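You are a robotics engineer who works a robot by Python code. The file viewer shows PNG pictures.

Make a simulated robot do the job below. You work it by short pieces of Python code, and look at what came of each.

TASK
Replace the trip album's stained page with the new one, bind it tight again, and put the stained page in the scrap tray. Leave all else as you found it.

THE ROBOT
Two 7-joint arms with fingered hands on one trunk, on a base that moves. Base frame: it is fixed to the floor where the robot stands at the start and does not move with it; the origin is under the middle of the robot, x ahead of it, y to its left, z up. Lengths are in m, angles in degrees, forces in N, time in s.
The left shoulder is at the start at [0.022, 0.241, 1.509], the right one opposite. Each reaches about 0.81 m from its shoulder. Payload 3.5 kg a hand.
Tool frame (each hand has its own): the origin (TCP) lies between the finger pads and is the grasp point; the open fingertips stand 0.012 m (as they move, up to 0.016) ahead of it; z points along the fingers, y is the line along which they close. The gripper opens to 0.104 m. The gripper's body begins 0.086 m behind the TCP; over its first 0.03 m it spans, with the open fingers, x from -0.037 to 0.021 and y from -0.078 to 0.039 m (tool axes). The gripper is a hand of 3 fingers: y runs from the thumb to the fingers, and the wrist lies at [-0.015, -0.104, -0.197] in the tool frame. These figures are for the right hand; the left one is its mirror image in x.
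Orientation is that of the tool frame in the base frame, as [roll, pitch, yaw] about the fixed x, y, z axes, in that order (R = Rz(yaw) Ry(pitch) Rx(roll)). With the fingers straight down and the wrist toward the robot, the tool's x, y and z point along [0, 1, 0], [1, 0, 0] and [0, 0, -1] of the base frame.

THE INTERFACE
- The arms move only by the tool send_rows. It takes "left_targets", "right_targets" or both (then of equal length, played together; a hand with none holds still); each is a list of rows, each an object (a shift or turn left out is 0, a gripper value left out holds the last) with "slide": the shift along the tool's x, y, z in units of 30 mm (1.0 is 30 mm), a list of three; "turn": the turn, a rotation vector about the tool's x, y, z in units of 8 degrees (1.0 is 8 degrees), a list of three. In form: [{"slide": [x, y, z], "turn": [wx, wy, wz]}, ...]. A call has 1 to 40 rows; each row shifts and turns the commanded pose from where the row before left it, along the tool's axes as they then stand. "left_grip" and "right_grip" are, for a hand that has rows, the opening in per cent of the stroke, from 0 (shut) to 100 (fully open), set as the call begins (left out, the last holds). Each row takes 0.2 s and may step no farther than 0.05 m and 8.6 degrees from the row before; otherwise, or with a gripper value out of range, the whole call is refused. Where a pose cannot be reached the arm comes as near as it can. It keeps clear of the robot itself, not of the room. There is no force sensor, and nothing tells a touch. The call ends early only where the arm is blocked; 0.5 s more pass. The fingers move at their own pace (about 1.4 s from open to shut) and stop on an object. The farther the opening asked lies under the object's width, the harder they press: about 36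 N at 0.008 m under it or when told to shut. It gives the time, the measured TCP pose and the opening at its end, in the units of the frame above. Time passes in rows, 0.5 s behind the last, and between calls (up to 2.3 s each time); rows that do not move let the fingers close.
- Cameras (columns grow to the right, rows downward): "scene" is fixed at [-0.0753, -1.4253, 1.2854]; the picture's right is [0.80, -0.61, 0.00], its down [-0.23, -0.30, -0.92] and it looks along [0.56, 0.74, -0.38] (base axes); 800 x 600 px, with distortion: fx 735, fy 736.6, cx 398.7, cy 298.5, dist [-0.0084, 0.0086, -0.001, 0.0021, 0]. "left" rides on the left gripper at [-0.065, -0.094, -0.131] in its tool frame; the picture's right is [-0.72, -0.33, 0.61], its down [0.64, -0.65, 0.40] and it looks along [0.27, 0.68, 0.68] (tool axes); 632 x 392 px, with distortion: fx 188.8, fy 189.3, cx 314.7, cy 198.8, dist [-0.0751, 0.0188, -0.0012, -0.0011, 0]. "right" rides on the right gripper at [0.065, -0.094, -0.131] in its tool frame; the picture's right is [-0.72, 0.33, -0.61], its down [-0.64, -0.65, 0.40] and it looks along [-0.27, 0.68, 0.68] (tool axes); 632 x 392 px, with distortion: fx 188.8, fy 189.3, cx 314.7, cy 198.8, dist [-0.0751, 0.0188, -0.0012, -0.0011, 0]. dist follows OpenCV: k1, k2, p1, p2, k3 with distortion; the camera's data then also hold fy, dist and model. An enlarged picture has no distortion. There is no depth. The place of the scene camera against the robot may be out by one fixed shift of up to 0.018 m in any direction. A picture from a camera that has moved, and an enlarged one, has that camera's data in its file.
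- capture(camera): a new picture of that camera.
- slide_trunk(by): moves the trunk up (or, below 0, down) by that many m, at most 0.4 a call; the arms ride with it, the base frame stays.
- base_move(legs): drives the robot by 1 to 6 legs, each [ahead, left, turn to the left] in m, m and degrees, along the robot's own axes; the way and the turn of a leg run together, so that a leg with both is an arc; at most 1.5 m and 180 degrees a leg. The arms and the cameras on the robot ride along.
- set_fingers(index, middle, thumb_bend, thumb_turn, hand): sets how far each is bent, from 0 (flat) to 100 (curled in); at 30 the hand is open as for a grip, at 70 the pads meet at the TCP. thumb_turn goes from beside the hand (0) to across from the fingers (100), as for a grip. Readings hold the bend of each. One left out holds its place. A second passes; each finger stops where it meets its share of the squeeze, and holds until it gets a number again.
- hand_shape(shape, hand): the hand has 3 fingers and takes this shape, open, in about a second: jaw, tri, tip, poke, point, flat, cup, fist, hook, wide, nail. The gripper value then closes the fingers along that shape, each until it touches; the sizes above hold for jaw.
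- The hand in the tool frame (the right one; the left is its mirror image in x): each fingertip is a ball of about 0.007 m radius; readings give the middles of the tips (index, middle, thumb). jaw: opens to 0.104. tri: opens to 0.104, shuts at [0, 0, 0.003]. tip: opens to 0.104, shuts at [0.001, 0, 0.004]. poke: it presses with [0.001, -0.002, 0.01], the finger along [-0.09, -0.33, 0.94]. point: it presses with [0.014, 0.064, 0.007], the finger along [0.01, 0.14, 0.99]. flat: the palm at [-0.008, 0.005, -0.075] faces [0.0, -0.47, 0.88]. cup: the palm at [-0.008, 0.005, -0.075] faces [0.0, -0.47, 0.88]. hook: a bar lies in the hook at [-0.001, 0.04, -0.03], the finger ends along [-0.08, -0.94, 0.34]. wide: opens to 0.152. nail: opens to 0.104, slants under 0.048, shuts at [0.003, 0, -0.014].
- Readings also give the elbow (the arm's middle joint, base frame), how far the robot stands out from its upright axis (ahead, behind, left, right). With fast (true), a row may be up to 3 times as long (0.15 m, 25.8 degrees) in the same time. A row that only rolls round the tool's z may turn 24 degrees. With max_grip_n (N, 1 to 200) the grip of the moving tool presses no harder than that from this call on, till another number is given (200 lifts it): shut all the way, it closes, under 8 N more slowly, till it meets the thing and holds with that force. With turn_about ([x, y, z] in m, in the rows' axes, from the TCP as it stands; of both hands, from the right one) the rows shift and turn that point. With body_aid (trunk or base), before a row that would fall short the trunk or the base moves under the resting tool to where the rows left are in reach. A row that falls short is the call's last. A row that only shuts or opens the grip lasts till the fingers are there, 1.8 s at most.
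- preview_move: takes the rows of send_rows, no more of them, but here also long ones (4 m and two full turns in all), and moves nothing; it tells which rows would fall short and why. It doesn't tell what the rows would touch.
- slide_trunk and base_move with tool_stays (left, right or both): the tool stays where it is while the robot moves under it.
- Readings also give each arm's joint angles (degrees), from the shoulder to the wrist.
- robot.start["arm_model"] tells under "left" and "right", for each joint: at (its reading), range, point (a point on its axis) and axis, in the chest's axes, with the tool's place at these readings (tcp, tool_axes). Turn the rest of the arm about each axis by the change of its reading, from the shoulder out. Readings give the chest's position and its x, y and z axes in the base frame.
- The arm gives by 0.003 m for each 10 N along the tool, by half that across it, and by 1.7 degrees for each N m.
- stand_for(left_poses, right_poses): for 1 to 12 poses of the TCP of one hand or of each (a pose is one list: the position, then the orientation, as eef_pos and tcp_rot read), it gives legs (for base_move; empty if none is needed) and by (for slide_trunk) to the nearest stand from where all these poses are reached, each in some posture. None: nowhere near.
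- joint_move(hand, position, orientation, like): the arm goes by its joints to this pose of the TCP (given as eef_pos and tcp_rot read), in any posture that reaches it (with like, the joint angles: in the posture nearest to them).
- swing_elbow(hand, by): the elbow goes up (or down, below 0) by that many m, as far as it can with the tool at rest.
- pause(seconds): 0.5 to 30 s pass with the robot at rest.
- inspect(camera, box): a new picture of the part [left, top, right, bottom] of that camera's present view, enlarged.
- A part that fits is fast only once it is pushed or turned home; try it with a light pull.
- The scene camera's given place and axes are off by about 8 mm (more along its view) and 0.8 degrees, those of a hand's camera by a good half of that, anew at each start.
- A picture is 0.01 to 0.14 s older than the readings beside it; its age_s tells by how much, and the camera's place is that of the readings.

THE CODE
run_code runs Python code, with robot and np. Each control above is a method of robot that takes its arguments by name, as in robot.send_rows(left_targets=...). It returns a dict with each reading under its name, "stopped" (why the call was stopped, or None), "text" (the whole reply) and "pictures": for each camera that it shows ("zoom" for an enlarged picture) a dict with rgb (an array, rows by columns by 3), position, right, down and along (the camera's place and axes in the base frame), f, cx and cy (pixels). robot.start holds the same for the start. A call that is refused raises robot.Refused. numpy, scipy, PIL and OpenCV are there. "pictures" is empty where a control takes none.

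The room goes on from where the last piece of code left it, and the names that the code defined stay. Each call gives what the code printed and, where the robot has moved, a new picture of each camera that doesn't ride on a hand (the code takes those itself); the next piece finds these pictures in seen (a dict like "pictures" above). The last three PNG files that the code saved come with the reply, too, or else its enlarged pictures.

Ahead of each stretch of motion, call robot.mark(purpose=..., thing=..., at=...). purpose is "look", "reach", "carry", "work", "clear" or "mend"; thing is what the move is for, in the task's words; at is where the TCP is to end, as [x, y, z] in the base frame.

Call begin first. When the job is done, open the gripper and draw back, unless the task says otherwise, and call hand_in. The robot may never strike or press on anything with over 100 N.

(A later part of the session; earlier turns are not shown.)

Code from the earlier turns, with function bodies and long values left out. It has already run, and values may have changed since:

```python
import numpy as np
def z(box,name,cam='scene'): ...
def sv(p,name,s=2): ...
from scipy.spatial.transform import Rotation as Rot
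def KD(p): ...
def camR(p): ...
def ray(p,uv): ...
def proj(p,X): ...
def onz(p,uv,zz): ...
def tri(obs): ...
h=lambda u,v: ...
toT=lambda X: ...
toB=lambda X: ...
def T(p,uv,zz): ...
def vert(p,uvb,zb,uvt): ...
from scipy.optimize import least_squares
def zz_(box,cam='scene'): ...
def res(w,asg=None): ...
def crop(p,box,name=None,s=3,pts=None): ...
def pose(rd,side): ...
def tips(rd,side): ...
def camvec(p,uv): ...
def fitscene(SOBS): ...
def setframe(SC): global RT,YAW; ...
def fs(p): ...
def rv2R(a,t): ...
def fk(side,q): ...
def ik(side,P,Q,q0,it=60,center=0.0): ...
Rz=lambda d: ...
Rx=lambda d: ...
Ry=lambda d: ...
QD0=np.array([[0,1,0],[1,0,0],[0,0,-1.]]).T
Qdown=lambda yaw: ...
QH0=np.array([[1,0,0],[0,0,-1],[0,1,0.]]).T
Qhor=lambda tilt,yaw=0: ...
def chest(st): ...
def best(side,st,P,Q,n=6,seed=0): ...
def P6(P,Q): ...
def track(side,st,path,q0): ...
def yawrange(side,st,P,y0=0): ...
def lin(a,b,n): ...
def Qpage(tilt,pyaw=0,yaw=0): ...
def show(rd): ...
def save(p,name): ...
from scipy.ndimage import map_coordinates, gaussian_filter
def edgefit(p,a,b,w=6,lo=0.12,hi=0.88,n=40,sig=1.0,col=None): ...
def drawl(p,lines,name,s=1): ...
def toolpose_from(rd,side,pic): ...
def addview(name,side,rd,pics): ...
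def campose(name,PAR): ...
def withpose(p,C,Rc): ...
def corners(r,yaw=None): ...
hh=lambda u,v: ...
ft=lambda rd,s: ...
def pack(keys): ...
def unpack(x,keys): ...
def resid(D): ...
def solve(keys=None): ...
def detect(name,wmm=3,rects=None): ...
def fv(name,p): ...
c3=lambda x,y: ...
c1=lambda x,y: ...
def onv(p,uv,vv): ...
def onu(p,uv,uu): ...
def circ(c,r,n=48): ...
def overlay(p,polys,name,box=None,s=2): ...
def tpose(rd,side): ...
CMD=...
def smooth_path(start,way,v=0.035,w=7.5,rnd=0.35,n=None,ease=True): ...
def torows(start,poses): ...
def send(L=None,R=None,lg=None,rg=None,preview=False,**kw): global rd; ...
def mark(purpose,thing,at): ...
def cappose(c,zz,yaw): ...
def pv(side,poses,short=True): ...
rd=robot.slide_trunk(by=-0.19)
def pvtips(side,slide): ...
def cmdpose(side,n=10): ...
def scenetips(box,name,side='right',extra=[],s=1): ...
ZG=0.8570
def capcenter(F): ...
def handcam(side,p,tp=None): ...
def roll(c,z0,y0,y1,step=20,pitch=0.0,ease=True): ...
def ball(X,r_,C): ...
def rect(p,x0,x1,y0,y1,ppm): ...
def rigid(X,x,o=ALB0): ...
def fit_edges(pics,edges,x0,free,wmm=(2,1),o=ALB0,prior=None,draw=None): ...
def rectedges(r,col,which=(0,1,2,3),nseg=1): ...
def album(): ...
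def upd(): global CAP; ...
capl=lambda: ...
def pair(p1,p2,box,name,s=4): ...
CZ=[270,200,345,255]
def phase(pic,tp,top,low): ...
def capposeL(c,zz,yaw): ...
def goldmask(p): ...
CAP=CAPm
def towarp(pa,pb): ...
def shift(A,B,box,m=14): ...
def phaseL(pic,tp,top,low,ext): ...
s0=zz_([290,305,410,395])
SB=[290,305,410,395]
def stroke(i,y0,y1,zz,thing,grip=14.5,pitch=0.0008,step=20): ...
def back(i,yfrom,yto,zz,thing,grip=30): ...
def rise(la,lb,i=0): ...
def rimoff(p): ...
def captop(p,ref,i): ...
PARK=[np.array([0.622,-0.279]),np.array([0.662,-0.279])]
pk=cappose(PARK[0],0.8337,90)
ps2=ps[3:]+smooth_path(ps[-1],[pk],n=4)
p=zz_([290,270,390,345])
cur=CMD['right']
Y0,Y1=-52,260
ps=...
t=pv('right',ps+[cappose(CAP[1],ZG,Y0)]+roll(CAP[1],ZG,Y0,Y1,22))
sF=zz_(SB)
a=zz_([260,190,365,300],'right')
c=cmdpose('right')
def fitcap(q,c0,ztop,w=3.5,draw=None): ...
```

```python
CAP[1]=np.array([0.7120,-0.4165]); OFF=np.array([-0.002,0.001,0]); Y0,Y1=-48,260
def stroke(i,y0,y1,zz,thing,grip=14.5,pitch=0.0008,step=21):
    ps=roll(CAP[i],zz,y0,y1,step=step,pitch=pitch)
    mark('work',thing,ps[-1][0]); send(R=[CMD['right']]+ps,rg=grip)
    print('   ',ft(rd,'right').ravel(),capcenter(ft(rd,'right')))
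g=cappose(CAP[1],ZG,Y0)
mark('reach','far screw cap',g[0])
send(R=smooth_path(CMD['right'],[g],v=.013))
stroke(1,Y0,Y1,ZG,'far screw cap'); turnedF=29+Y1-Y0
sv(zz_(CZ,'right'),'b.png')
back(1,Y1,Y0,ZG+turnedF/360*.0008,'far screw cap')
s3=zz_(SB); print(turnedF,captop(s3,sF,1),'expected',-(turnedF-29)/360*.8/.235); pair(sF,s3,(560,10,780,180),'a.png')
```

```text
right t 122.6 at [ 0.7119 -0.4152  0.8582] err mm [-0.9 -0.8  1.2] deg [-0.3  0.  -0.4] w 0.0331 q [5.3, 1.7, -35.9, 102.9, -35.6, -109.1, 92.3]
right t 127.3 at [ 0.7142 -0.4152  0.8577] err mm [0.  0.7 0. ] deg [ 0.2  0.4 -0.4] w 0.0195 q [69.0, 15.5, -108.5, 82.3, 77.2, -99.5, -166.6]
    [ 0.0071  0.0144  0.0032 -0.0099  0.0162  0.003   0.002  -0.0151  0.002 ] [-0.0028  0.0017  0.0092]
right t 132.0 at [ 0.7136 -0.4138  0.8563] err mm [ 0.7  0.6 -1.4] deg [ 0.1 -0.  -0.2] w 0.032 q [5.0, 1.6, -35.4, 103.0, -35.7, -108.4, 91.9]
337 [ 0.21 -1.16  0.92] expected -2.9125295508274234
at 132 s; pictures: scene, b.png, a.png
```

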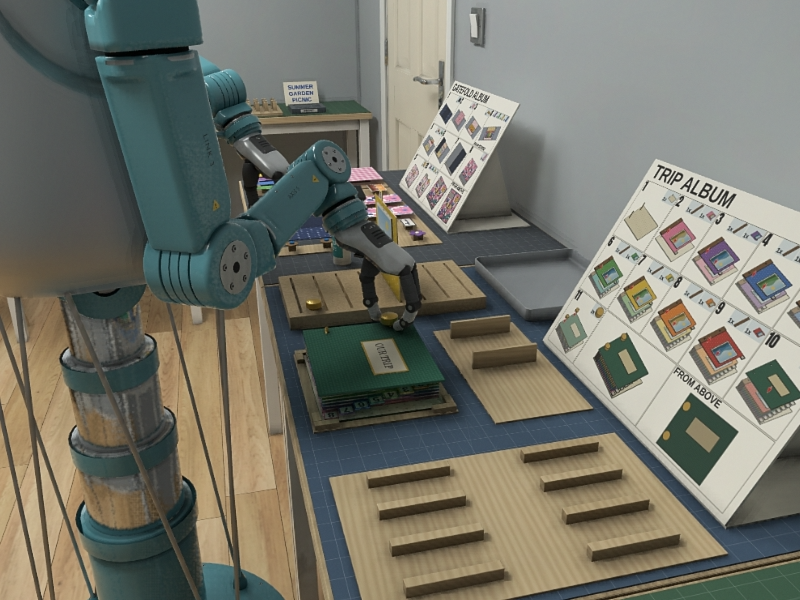

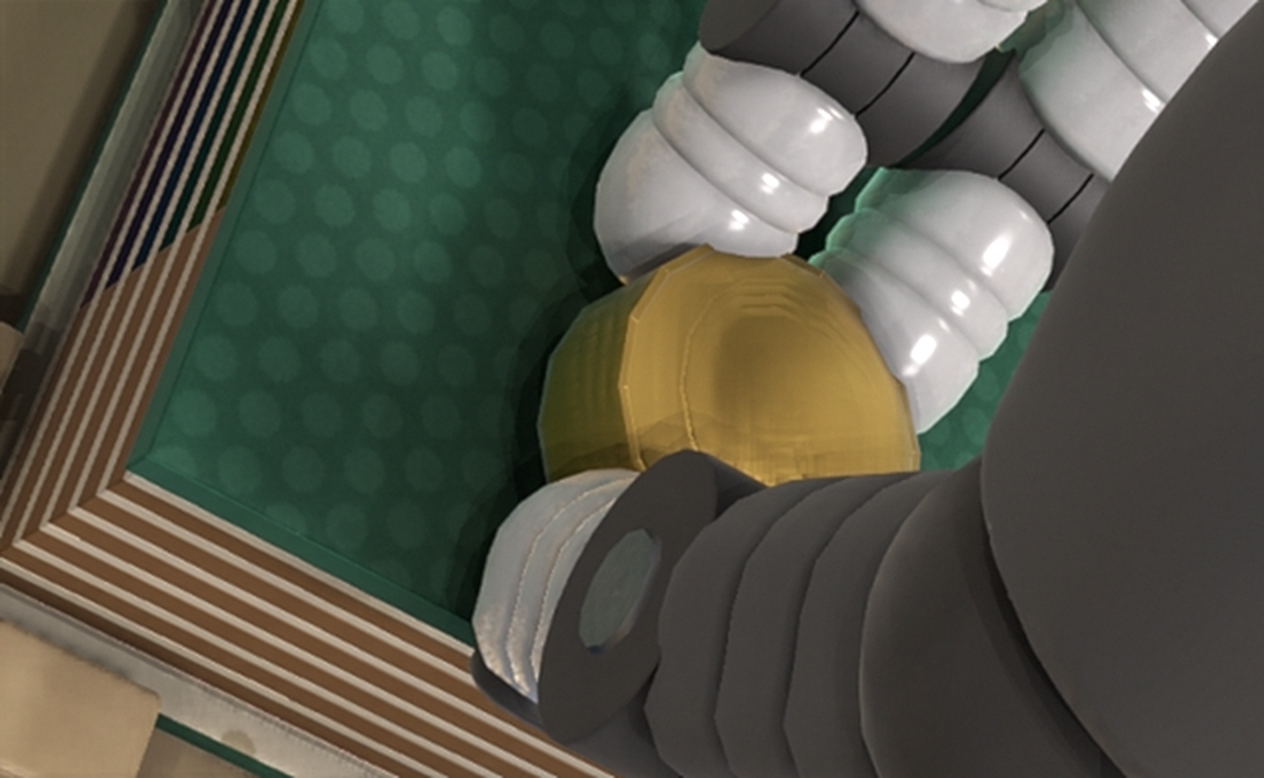

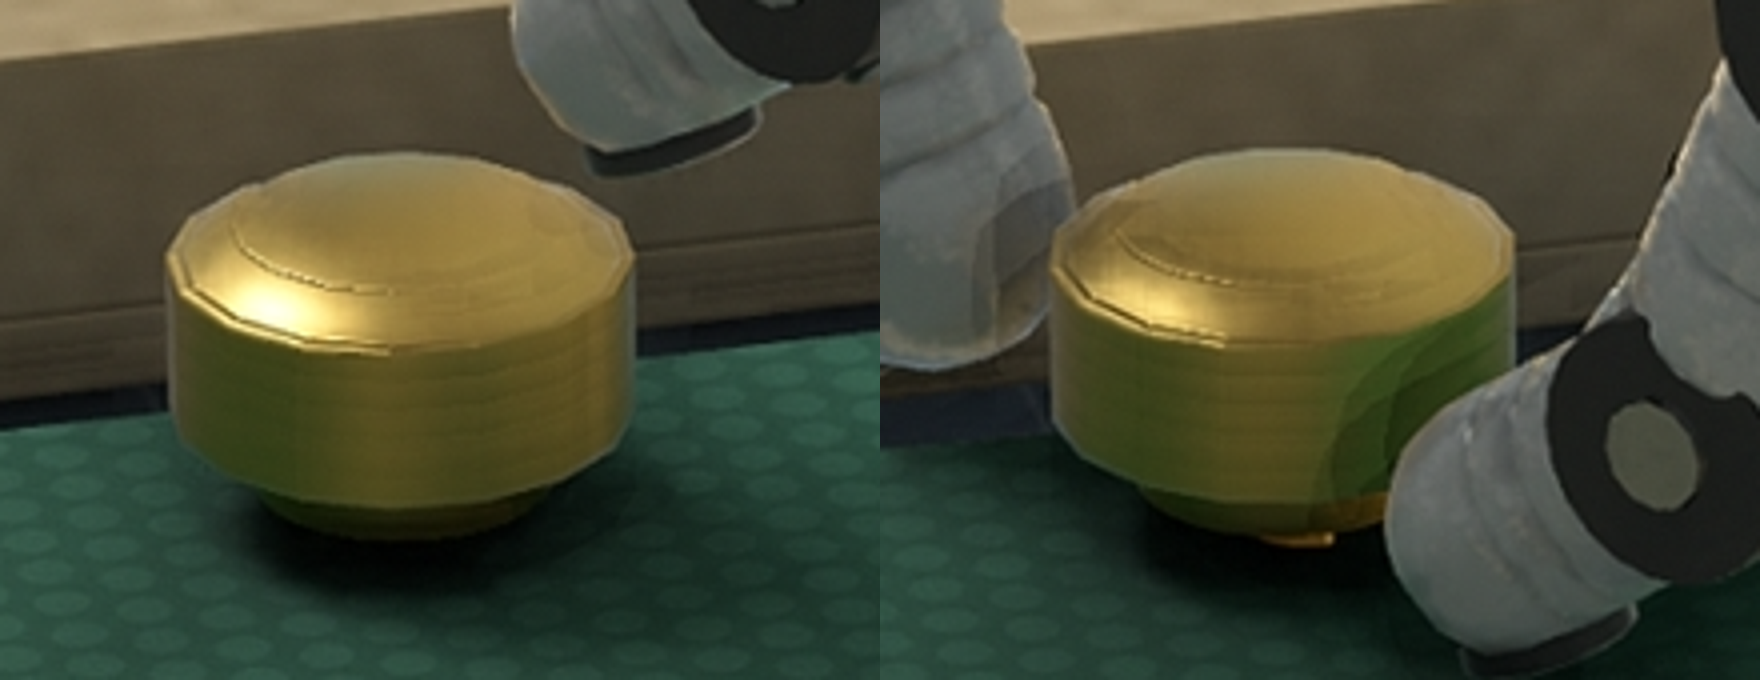

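```python
postsh=lambda p,ref:shift(ref['rgb'],p['rgb'],(228,138,260,168),m=12)
print('post',postsh(s3,sF))
for k in range(3):
    zz=ZG+.0008+turnedF/360*.0008
    stroke(1,Y0,Y1,zz,'far screw cap'); turnedF+=Y1-Y0
    back(1,Y1,Y0,ZG+.0008+turnedF/360*.0008,'far screw cap')
    s3=zz_(SB); print(turnedF,captop(s3,sF,1),'post',postsh(s3,sF),'expected',-(turnedF-29)/360*.8/.235)
pair(sF,s3,(560,10,780,180),'a.png')
```

```text
post [0.   1.36 0.92]
right t 136.9 at [ 0.7149 -0.4159  0.8584] err mm [ 0.8 -0.1 -0.8] deg [-0.1 -0.1 -0.3] w 0.0167 q [68.6, 15.6, -108.0, 82.6, 76.4, -100.3, -166.3]
    [ 0.0061  0.0142  0.0045 -0.0111  0.0155  0.0037  0.0004 -0.0164  0.0033] [-0.0036  0.0009  0.0094]
right t 141.4 at [ 0.7121 -0.414   0.8579] err mm [-0.7  0.4 -1.3] deg [ 0.2  0.1 -0.4] w 0.0303 q [5.3, 1.7, -35.7, 102.9, -35.3, -108.8, 92.3]
645 [-1.55 -5.99  0.93] post [-1.15  0.22  0.93] expected -5.825059101654847
right t 146.0 at [ 0.7164 -0.416   0.8592] err mm [ 2.3 -0.2 -0.7] deg [ 0.   0.2 -0.2] w 0.0182 q [68.4, 15.6, -107.5, 82.3, 76.1, -100.4, -166.9]
    [ 0.0065  0.0139  0.0032 -0.0112  0.0159  0.0025  0.     -0.015   0.0022] [-0.0038  0.0018  0.0089]
right t 150.7 at [ 0.7128 -0.4125  0.8583] err mm [-0.   1.9 -1.6] deg [ 0.3  0.1 -0.4] w 0.0316 q [4.6, 0.4, -34.3, 102.9, -36.9, -107.8, 90.7]
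953 [-1.98 -9.    0.92] post [-1.69  0.27  0.91] expected -8.737588652482271
right t 155.3 at [ 0.7157 -0.4174  0.8585] err mm [ 1.6 -1.6 -2.1] deg [ 0.2  0.3 -0.2] w 0.0182 q [70.2, 15.4, -110.0, 82.7, 78.2, -98.5, -166.4]
    [ 0.0058  0.0137  0.0029 -0.0113  0.0148  0.0036 -0.0001 -0.0162  0.0018] [-0.0036  0.0008  0.009 ]
right t 160.0 at [ 0.714  -0.4155  0.8587] err mm [ 1.2 -1.1 -1.9] deg [ 0.4  0.2 -0.2] w 0.0322 q [7.0, 3.9, -37.9, 103.2, -32.2, -110.4, 94.4]
1261 [ -2.04 -11.93   0.87] post [-1.68  0.32  0.9 ] expected -11.650118203309693
at 160 s; pictures: scene, a.png
```

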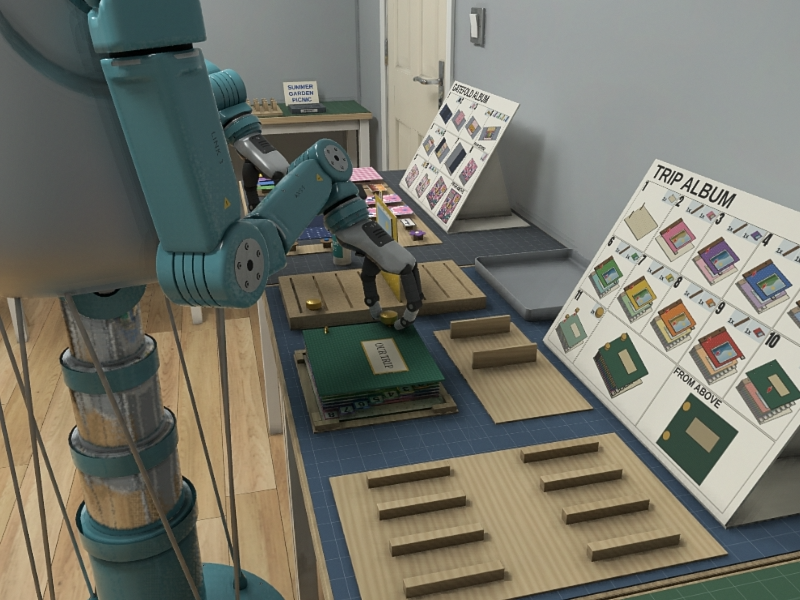

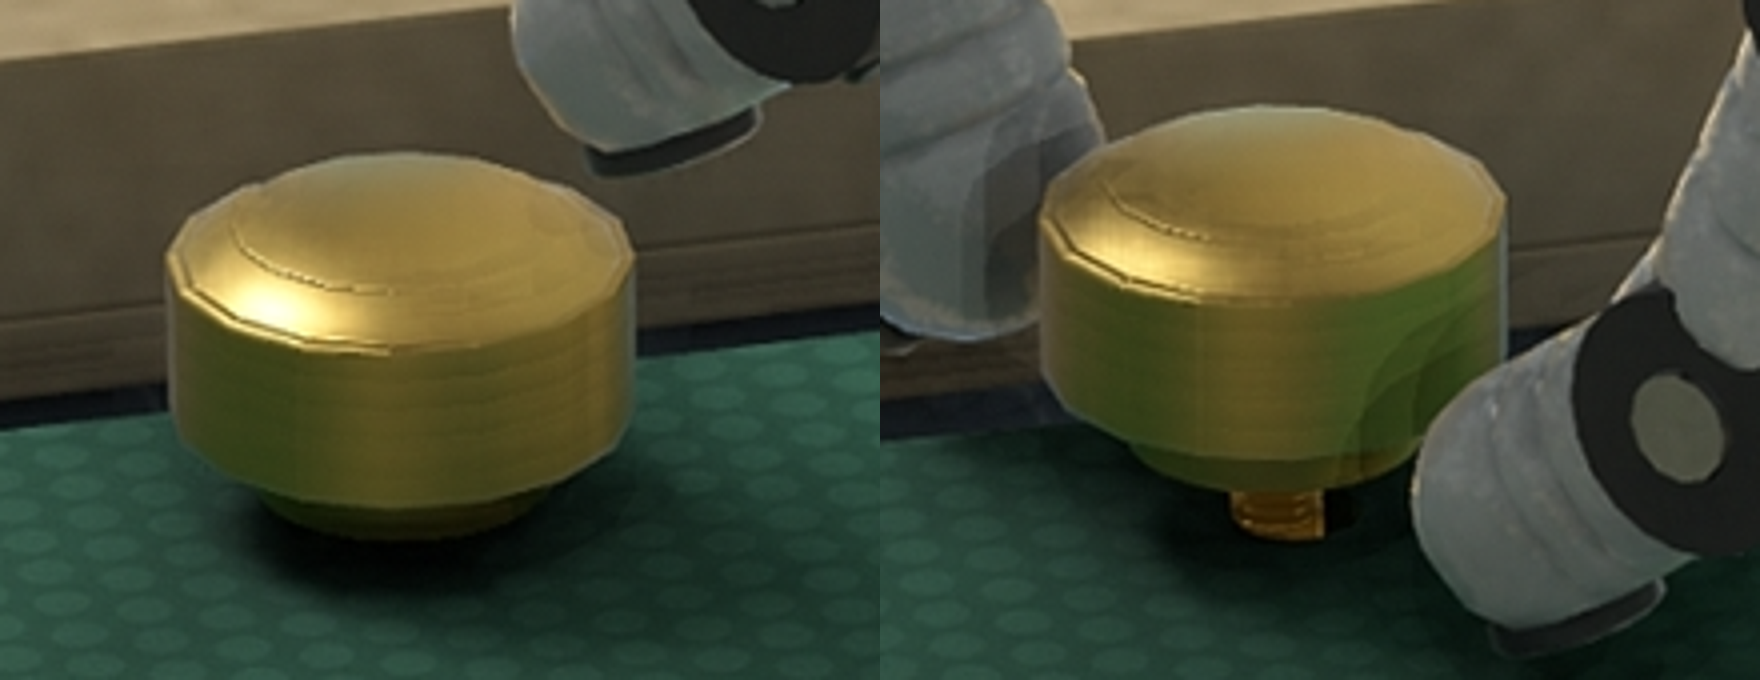

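```python
c=cmdpose('right'); print(c[0]-CMD['right'][0],np.degrees(Rot.from_matrix(c[1]@CMD['right'][1].T).as_rotvec())); CMD['right']=c
zz=c[0][2]
lF0=zz_([290,60,395,125],'left')
g=cappose(CAP[1],zz,Y0)
ps=roll(CAP[1],zz,Y0,Y1+3,step=21,pitch=0.0035)
mark('work','far screw cap',ps[-1][0]); send(R=[CMD['right']]+[g]+ps,rg=14.5); turnedF+=Y1+3-Y0
lF1=zz_([290,60,395,125],'left'); pair(lF0,lF1,(150,150,450,389),'a.png',3); s4=zz_(SB); pair(s3,s4,(560,10,780,180),'b.png')
```

```text
[ 0.0014  0.0004 -0.0022] [ 0.1173  0.0572 -0.1901]
right t 164.6 at [ 0.7135 -0.4146  0.86  ] err mm [-0.6  1.2 -1.4] deg [-0.2  0.1  0. ] w 0.0169 q [70.7, 15.0, -111.0, 84.1, 77.3, -98.8, -167.4]
at 165 s; pictures: scene, a.png, b.png
```

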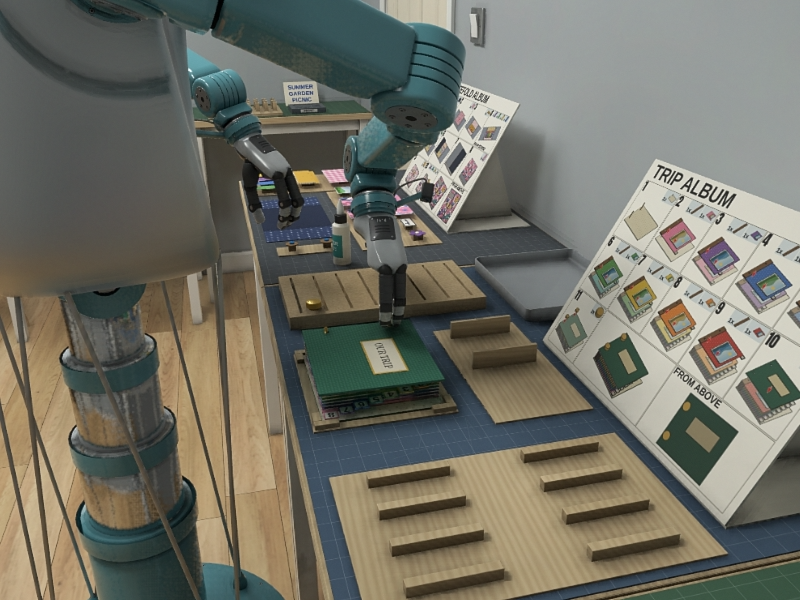

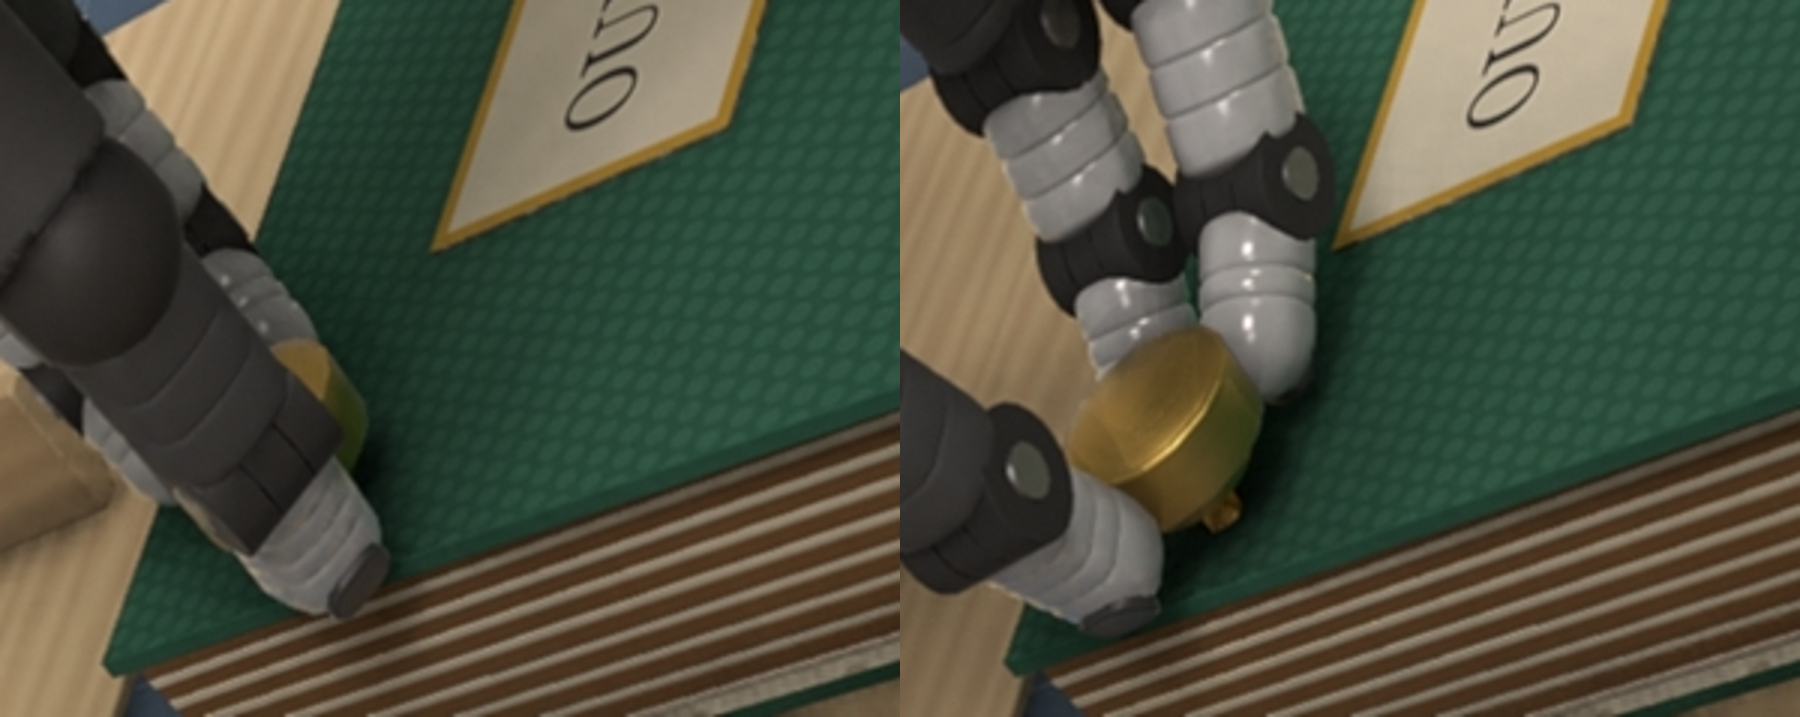

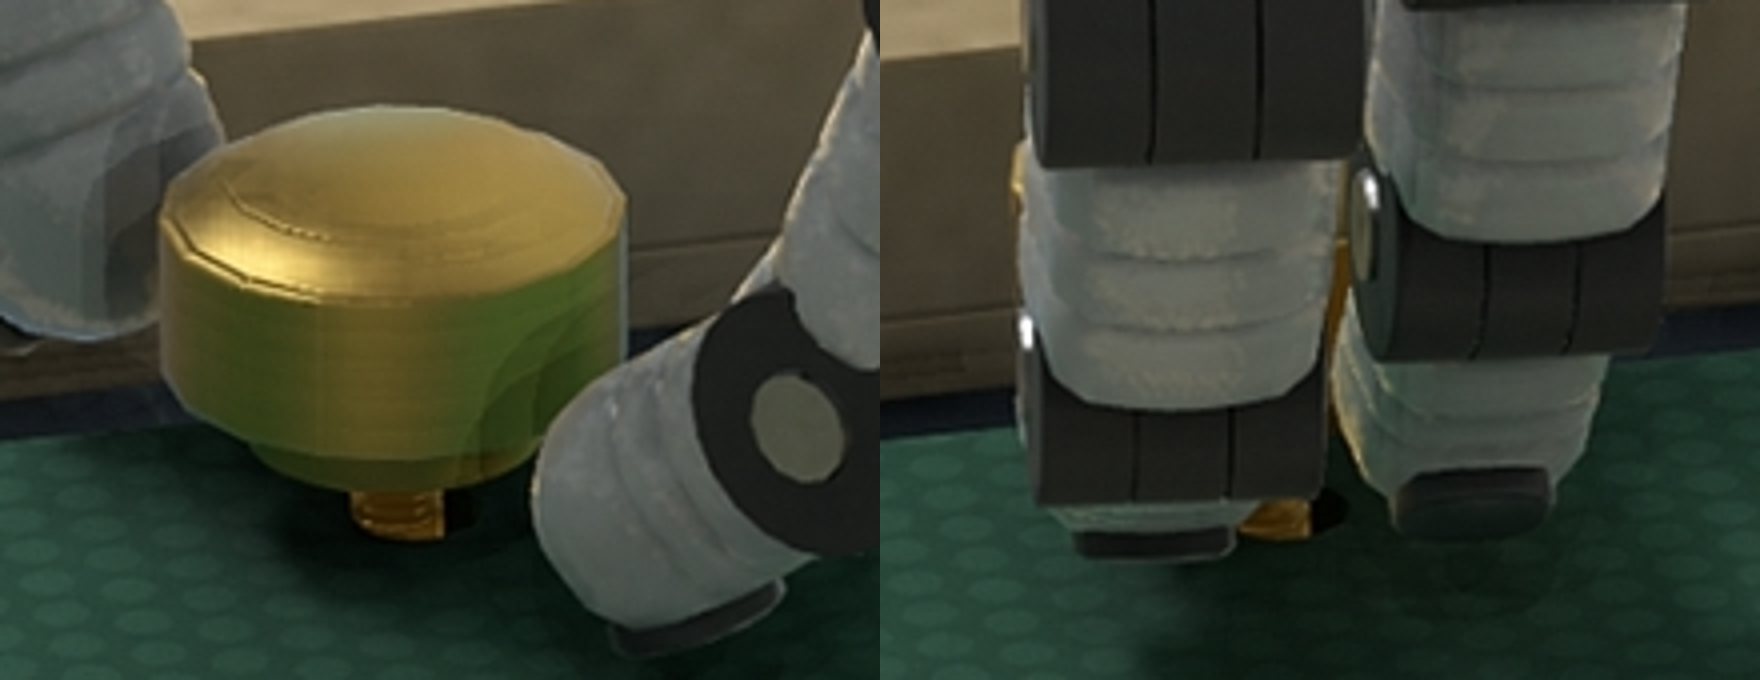

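```python
cur=CMD['right']
mark('carry','far screw cap',cappose(PARK[1],0.834,90)[0])
send(R=[(cur[0]+[0,0,d],cur[1]) for d in (.0015,.0045)])
lF2=zz_([290,60,395,125],'left'); pair(lF1,lF2,(150,150,450,389),'a.png',3)
print(shift(lF1['rgb'],lF2['rgb'],(330,300,440,360)))
```

```text
right t 165.5 at [ 0.7138 -0.4145  0.865 ] err mm [-0.4  1.3 -0.9] deg [-0.  -0.1 -0.1] w 0.0165 q [71.0, 15.3, -110.7, 84.9, 77.6, -99.2, -166.9]
[ 0.61 -0.12  0.99]
at 166 s; pictures: scene, a.png
```

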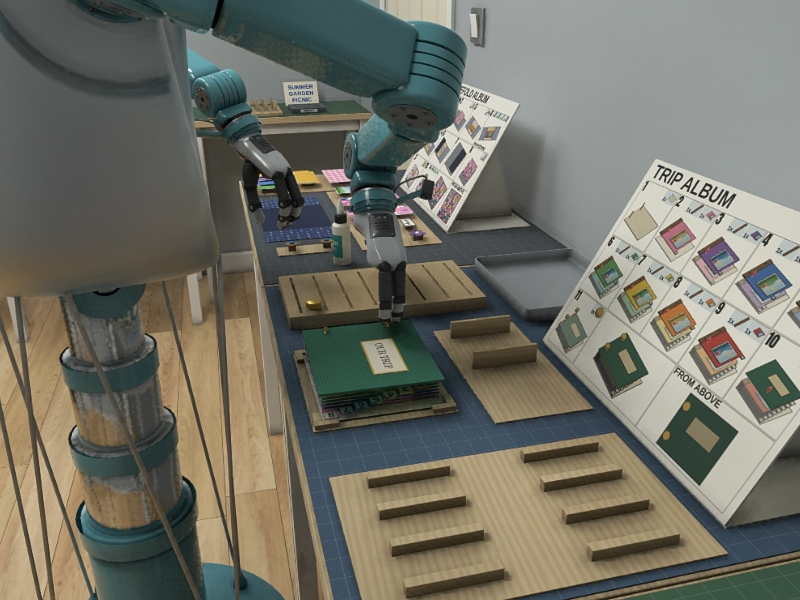

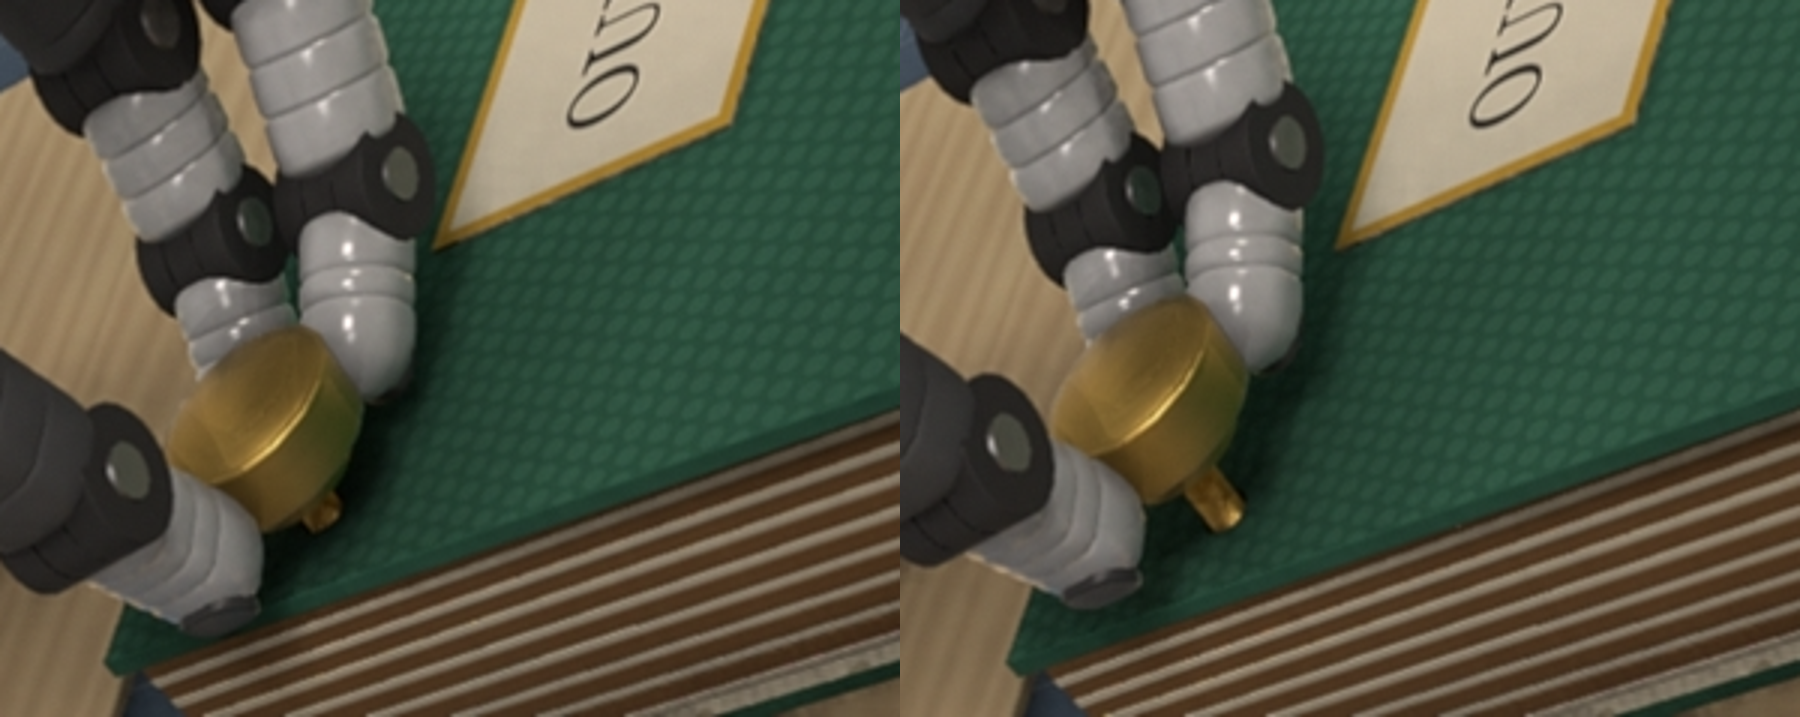

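```python
OFF=np.array([-0.0035,0.001,0])
CMD['right']=cmdpose('right'); cur=CMD['right']
way=[(cur[0]+[0,0,.016],cur[1]),cappose(CAP[1]+[-.015,.005],0.887,190),cappose([0.672,-0.37],0.886,115),cappose(PARK[1],0.872,90)]
pk=cappose(PARK[1],0.8333,90)
ps=smooth_path(cur,[way[0]],n=2)+smooth_path(way[0],way[1:],v=.03,w=19,rnd=.5); ps+=smooth_path(ps[-1],[pk],n=4)
t=pv('right',ps); print(len(ps),t); assert 'short' not in t
send(R=ps,fast=True)
p=zz_([290,270,420,367]); save(p,'a.png')
SA=zz_([280,300,480,450]); SPo=zz_(SB); save(SA,'b.png'); sv(zz_([290,30,420,130],'left'),'c.png')
```

```text
19 every row is in reach
right t 169.9 at [ 0.6586 -0.2782  0.8331] err mm [ 0.1  1.8 -0.2] deg [ 0.2 -0.3 -0.3] w 0.018 q [46.1, 29.9, -87.6, 98.3, 43.7, -39.0, 3.1]
at 170 s; pictures: scene, a.png, b.png, c.png
```

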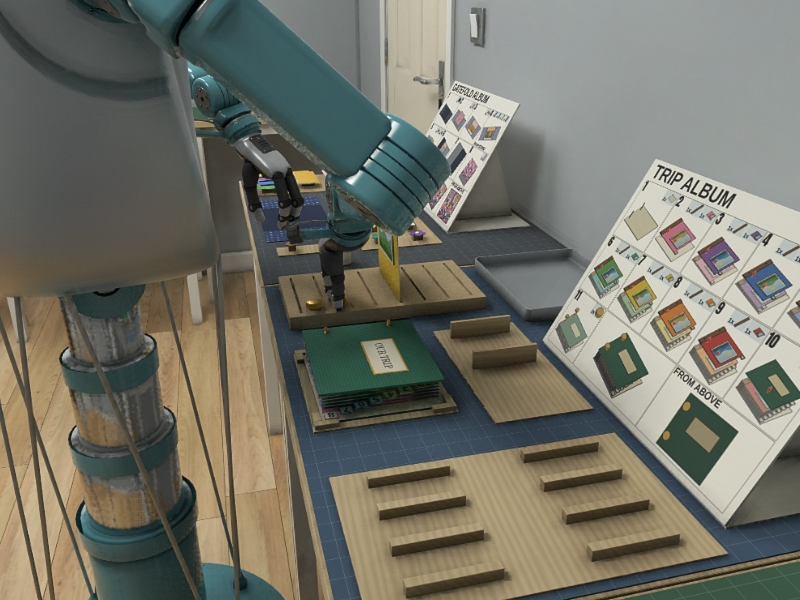

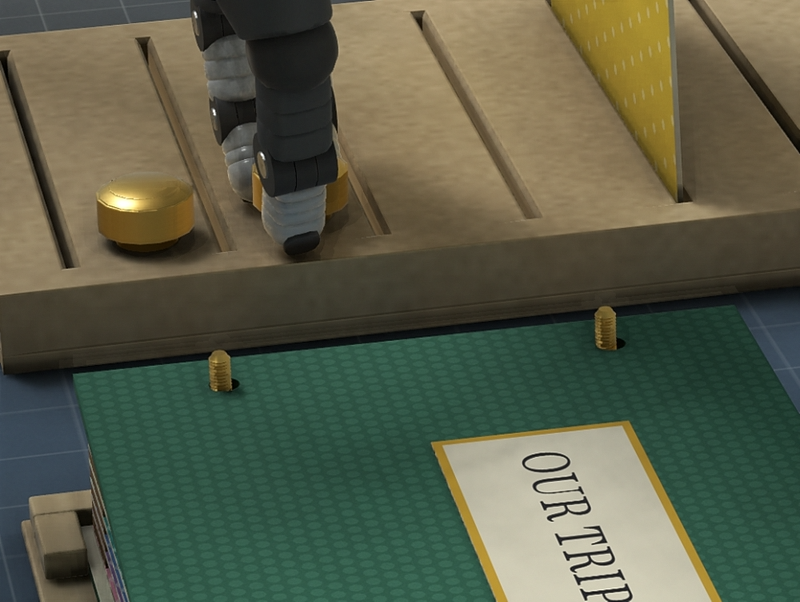

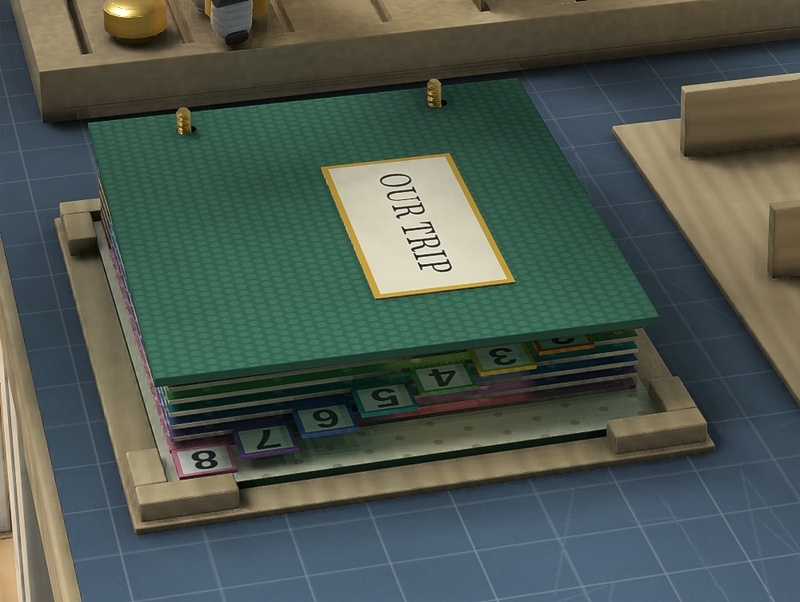

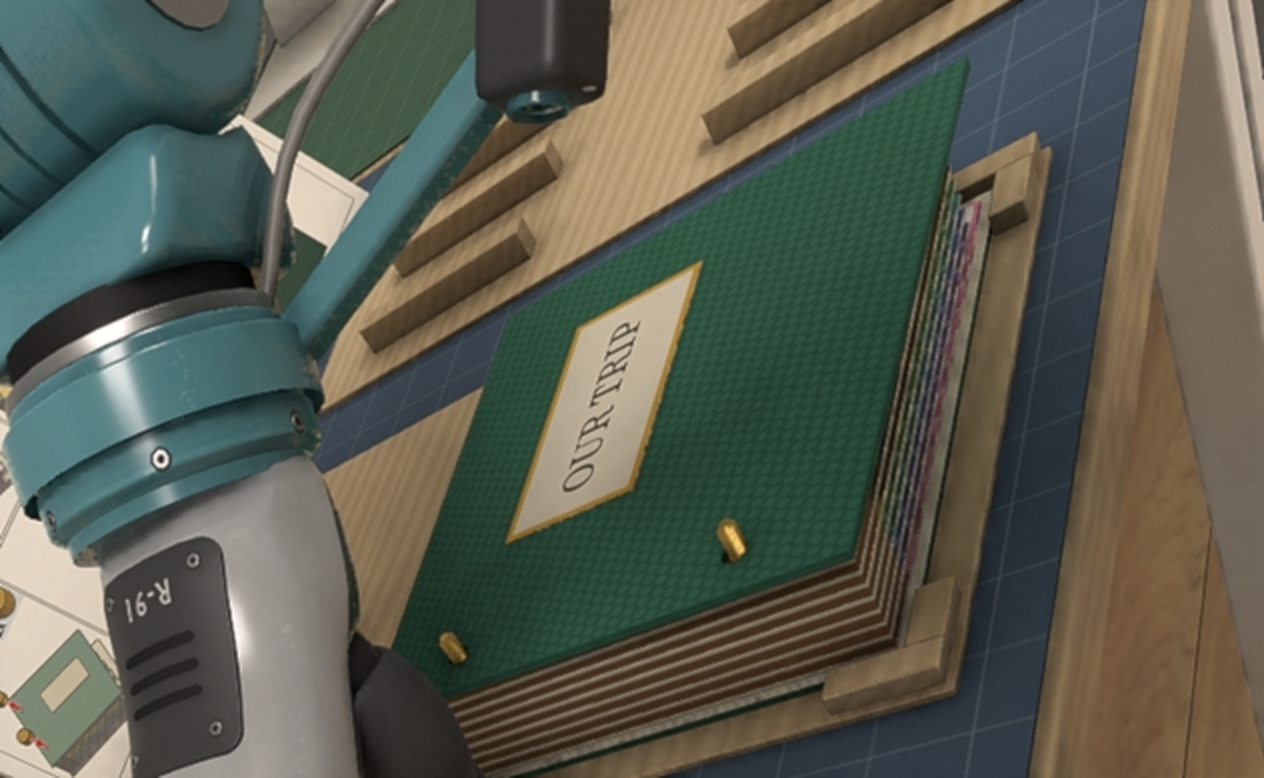

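```python
import inspect as _i
p=robot.capture(camera='scene')['pictures']['scene']; sv(p,'a.png',1.6)
z=zz_([250,280,490,460]); save(z,'b.png')
pl=robot.capture(camera='left')['pictures']['left']; sv(pl,'c.png',2)
print(QH0,QD0)
print(rd['right_fingertips'],rd['right_width'])
```

```text
[[ 1.  0.  0.]
 [ 0.  0.  1.]
 [ 0. -1.  0.]] [[ 0.  1.  0.]
 [ 1.  0.  0.]
 [ 0.  0. -1.]]
[[0.0058, 0.0134, 0.0034], [-0.011, 0.015, 0.0046], [0.0013, -0.0157, 0.003]] 0.018
at 170 s; pictures: a.png, b.png, c.png
```

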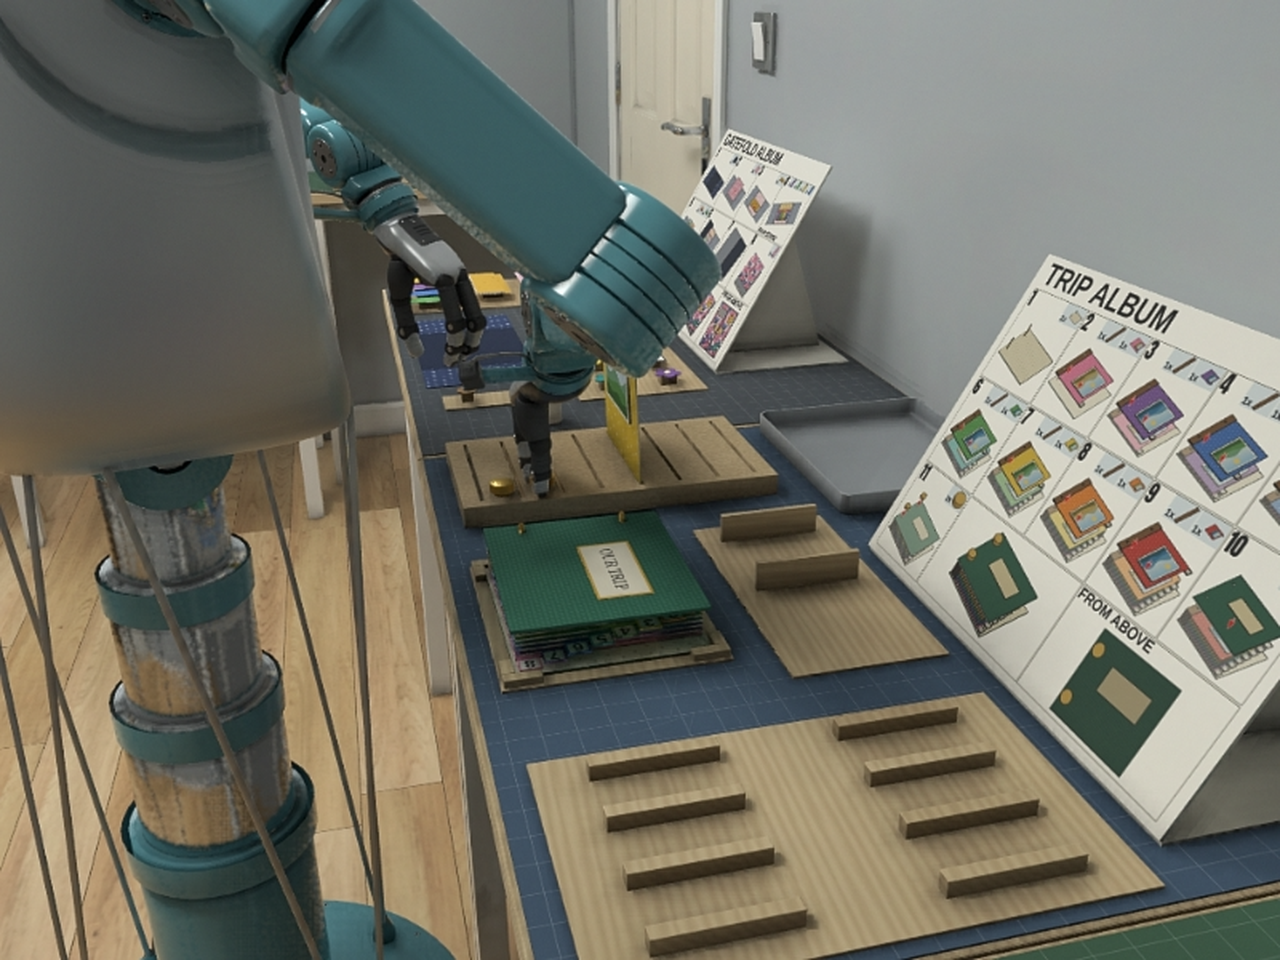

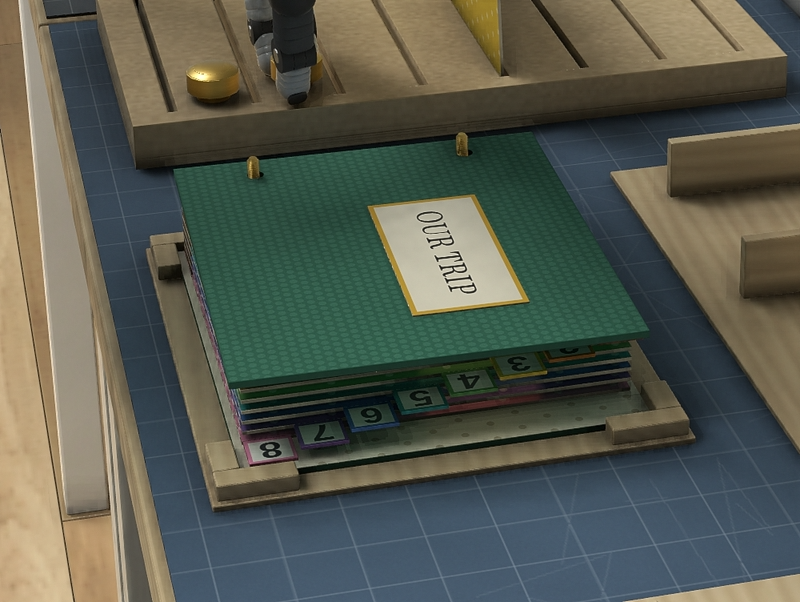

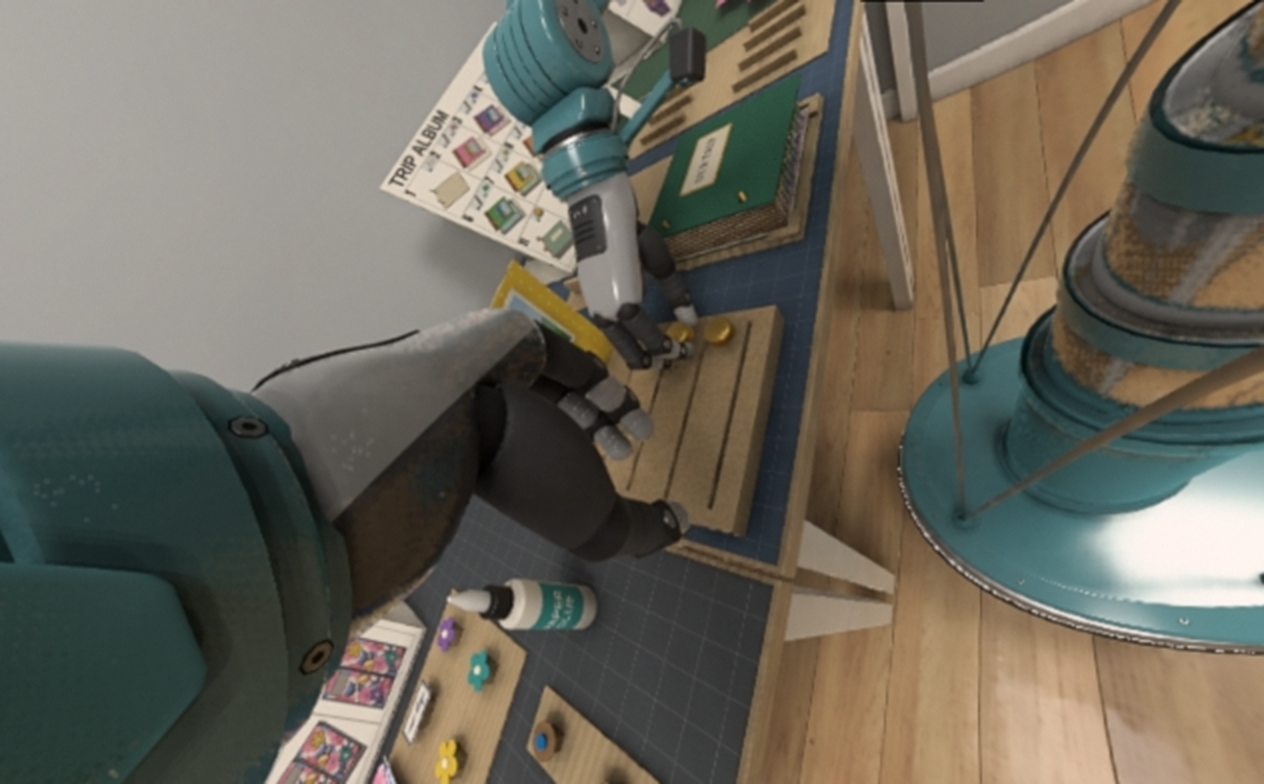

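```python
pr=robot.capture(camera='right')['pictures']['right']; sv(pr,'a.png',2)
z=zz_([200,120,400,300],'right'); save(z,'b.png'); ZR=z
z=zz_([260,60,380,200],'left'); save(z,'c.png'); ZL=z
print(ZR['rgb'].shape,ZL['rgb'].shape)
```

```text
(389, 632, 3) (389, 632, 3)
at 170 s; pictures: a.png, b.png, c.png
```

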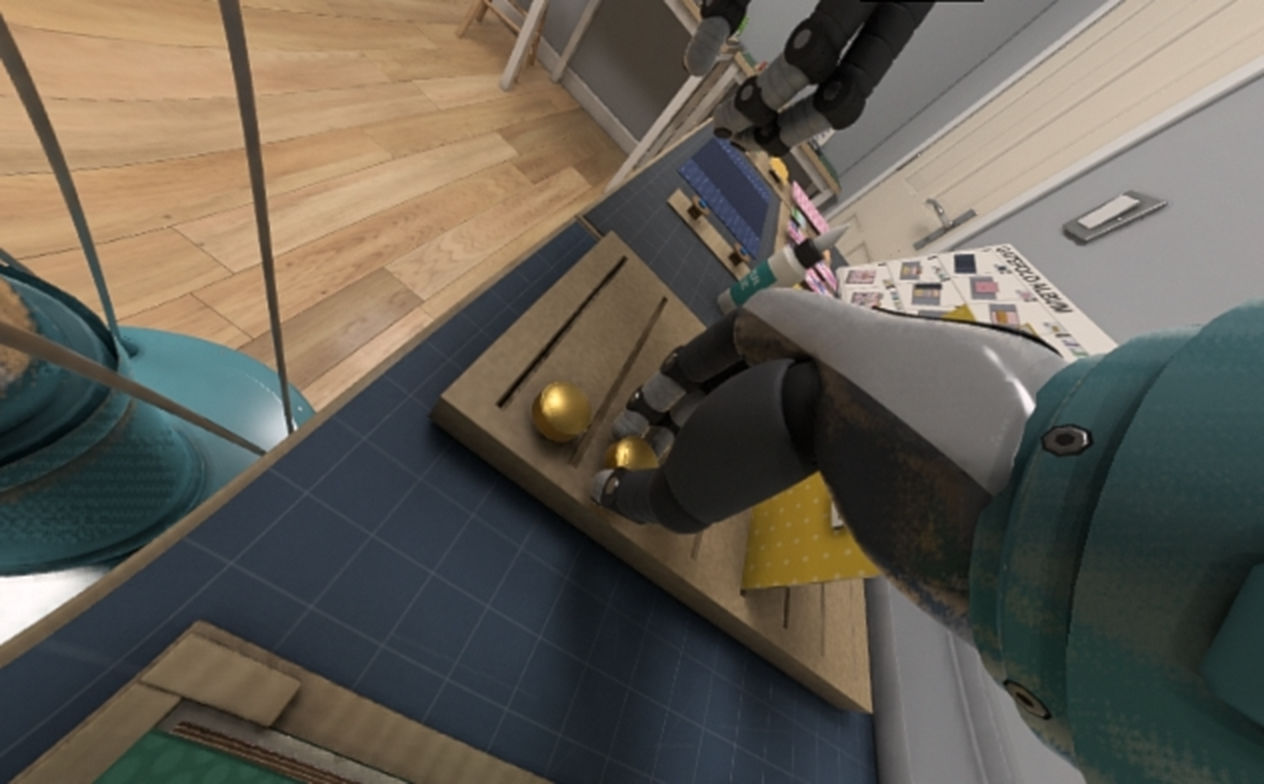

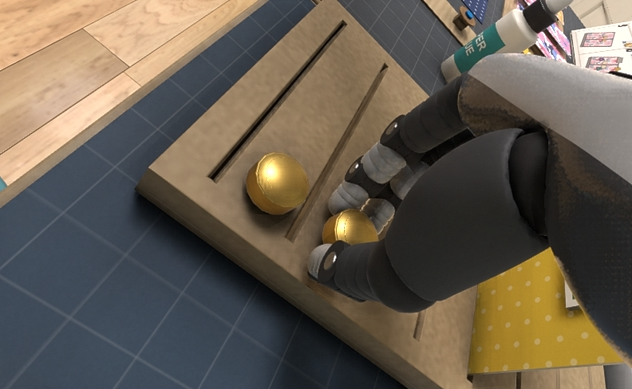

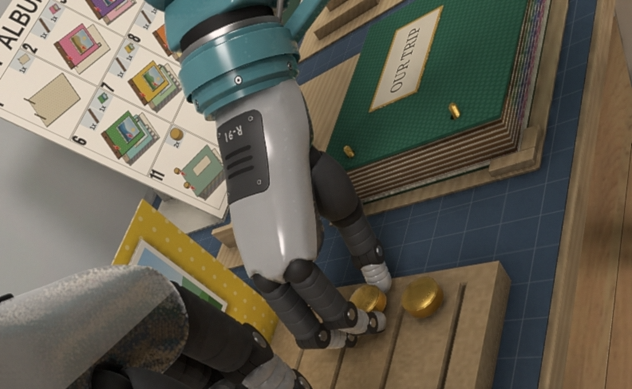

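```python
qr=handcam('right',ZR); ql=handcam('left',ZL)
P,Q=CMD['right']
def totool(XT,side='right'):
    P,Q=CMD[side]; return Q.T@(np.array(XT)-P)
def tri2(a,ua,b,ub):
    o1,d1=ray(a,ua);o2,d2=ray(b,ub); A=np.c_[d1,-d2]; t=np.linalg.lstsq(A,o2-o1,rcond=None)[0]
    p1=o1+t[0]*d1;p2=o2+t[1]*d2; return toT((p1+p2)/2),np.linalg.norm(p1-p2)
for n,a,b in [('pip',(390,131),(351,314)),('dip',(354,168),(373,322))]:
    X,e=tri2(qr,a,ql,b); print(n,totool(X).round(4),e)
zl=zz_([305,150,345,190],'left'); save(zl,'a.png')
zr=zz_([290,165,350,225],'right'); save(zr,'b.png')
# the left hand seen from the scene camera and right cam
zs=zz_([225,130,345,235]); save(zs,'c.png')
print(rd['left_fingertips'])
print([k for k in rd.keys()])
```

```text
pip [ 0.0161  0.0326 -0.032 ] 0.0012813425983654375
dip [ 0.0143  0.0248 -0.0086] 0.002171871523336152
[[-0.0058, 0.025, 0.0036], [0.0109, 0.0245, 0.0039], [0.0003, -0.0258, 0.003]]
['stopped', 'text', 'clock', 'left_eef_pos', 'left_tcp_rot', 'left_width', 'left_shape', 'left_bend', 'left_fingertips', 'left_joint angles', 'left_elbow', 'right_eef_pos', 'right_tcp_rot', 'right_width', 'right_shape', 'right_bend', 'right_fingertips', 'right_joint angles', 'right_elbow', "right joints allow a turn about the tool's z of", 'trunk travel left (down, up)', 'robot x, y, heading', 'stands out', 'chest position', 'chest axes', 'pictures']
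at 170 s; pictures: a.png, b.png, c.png
```

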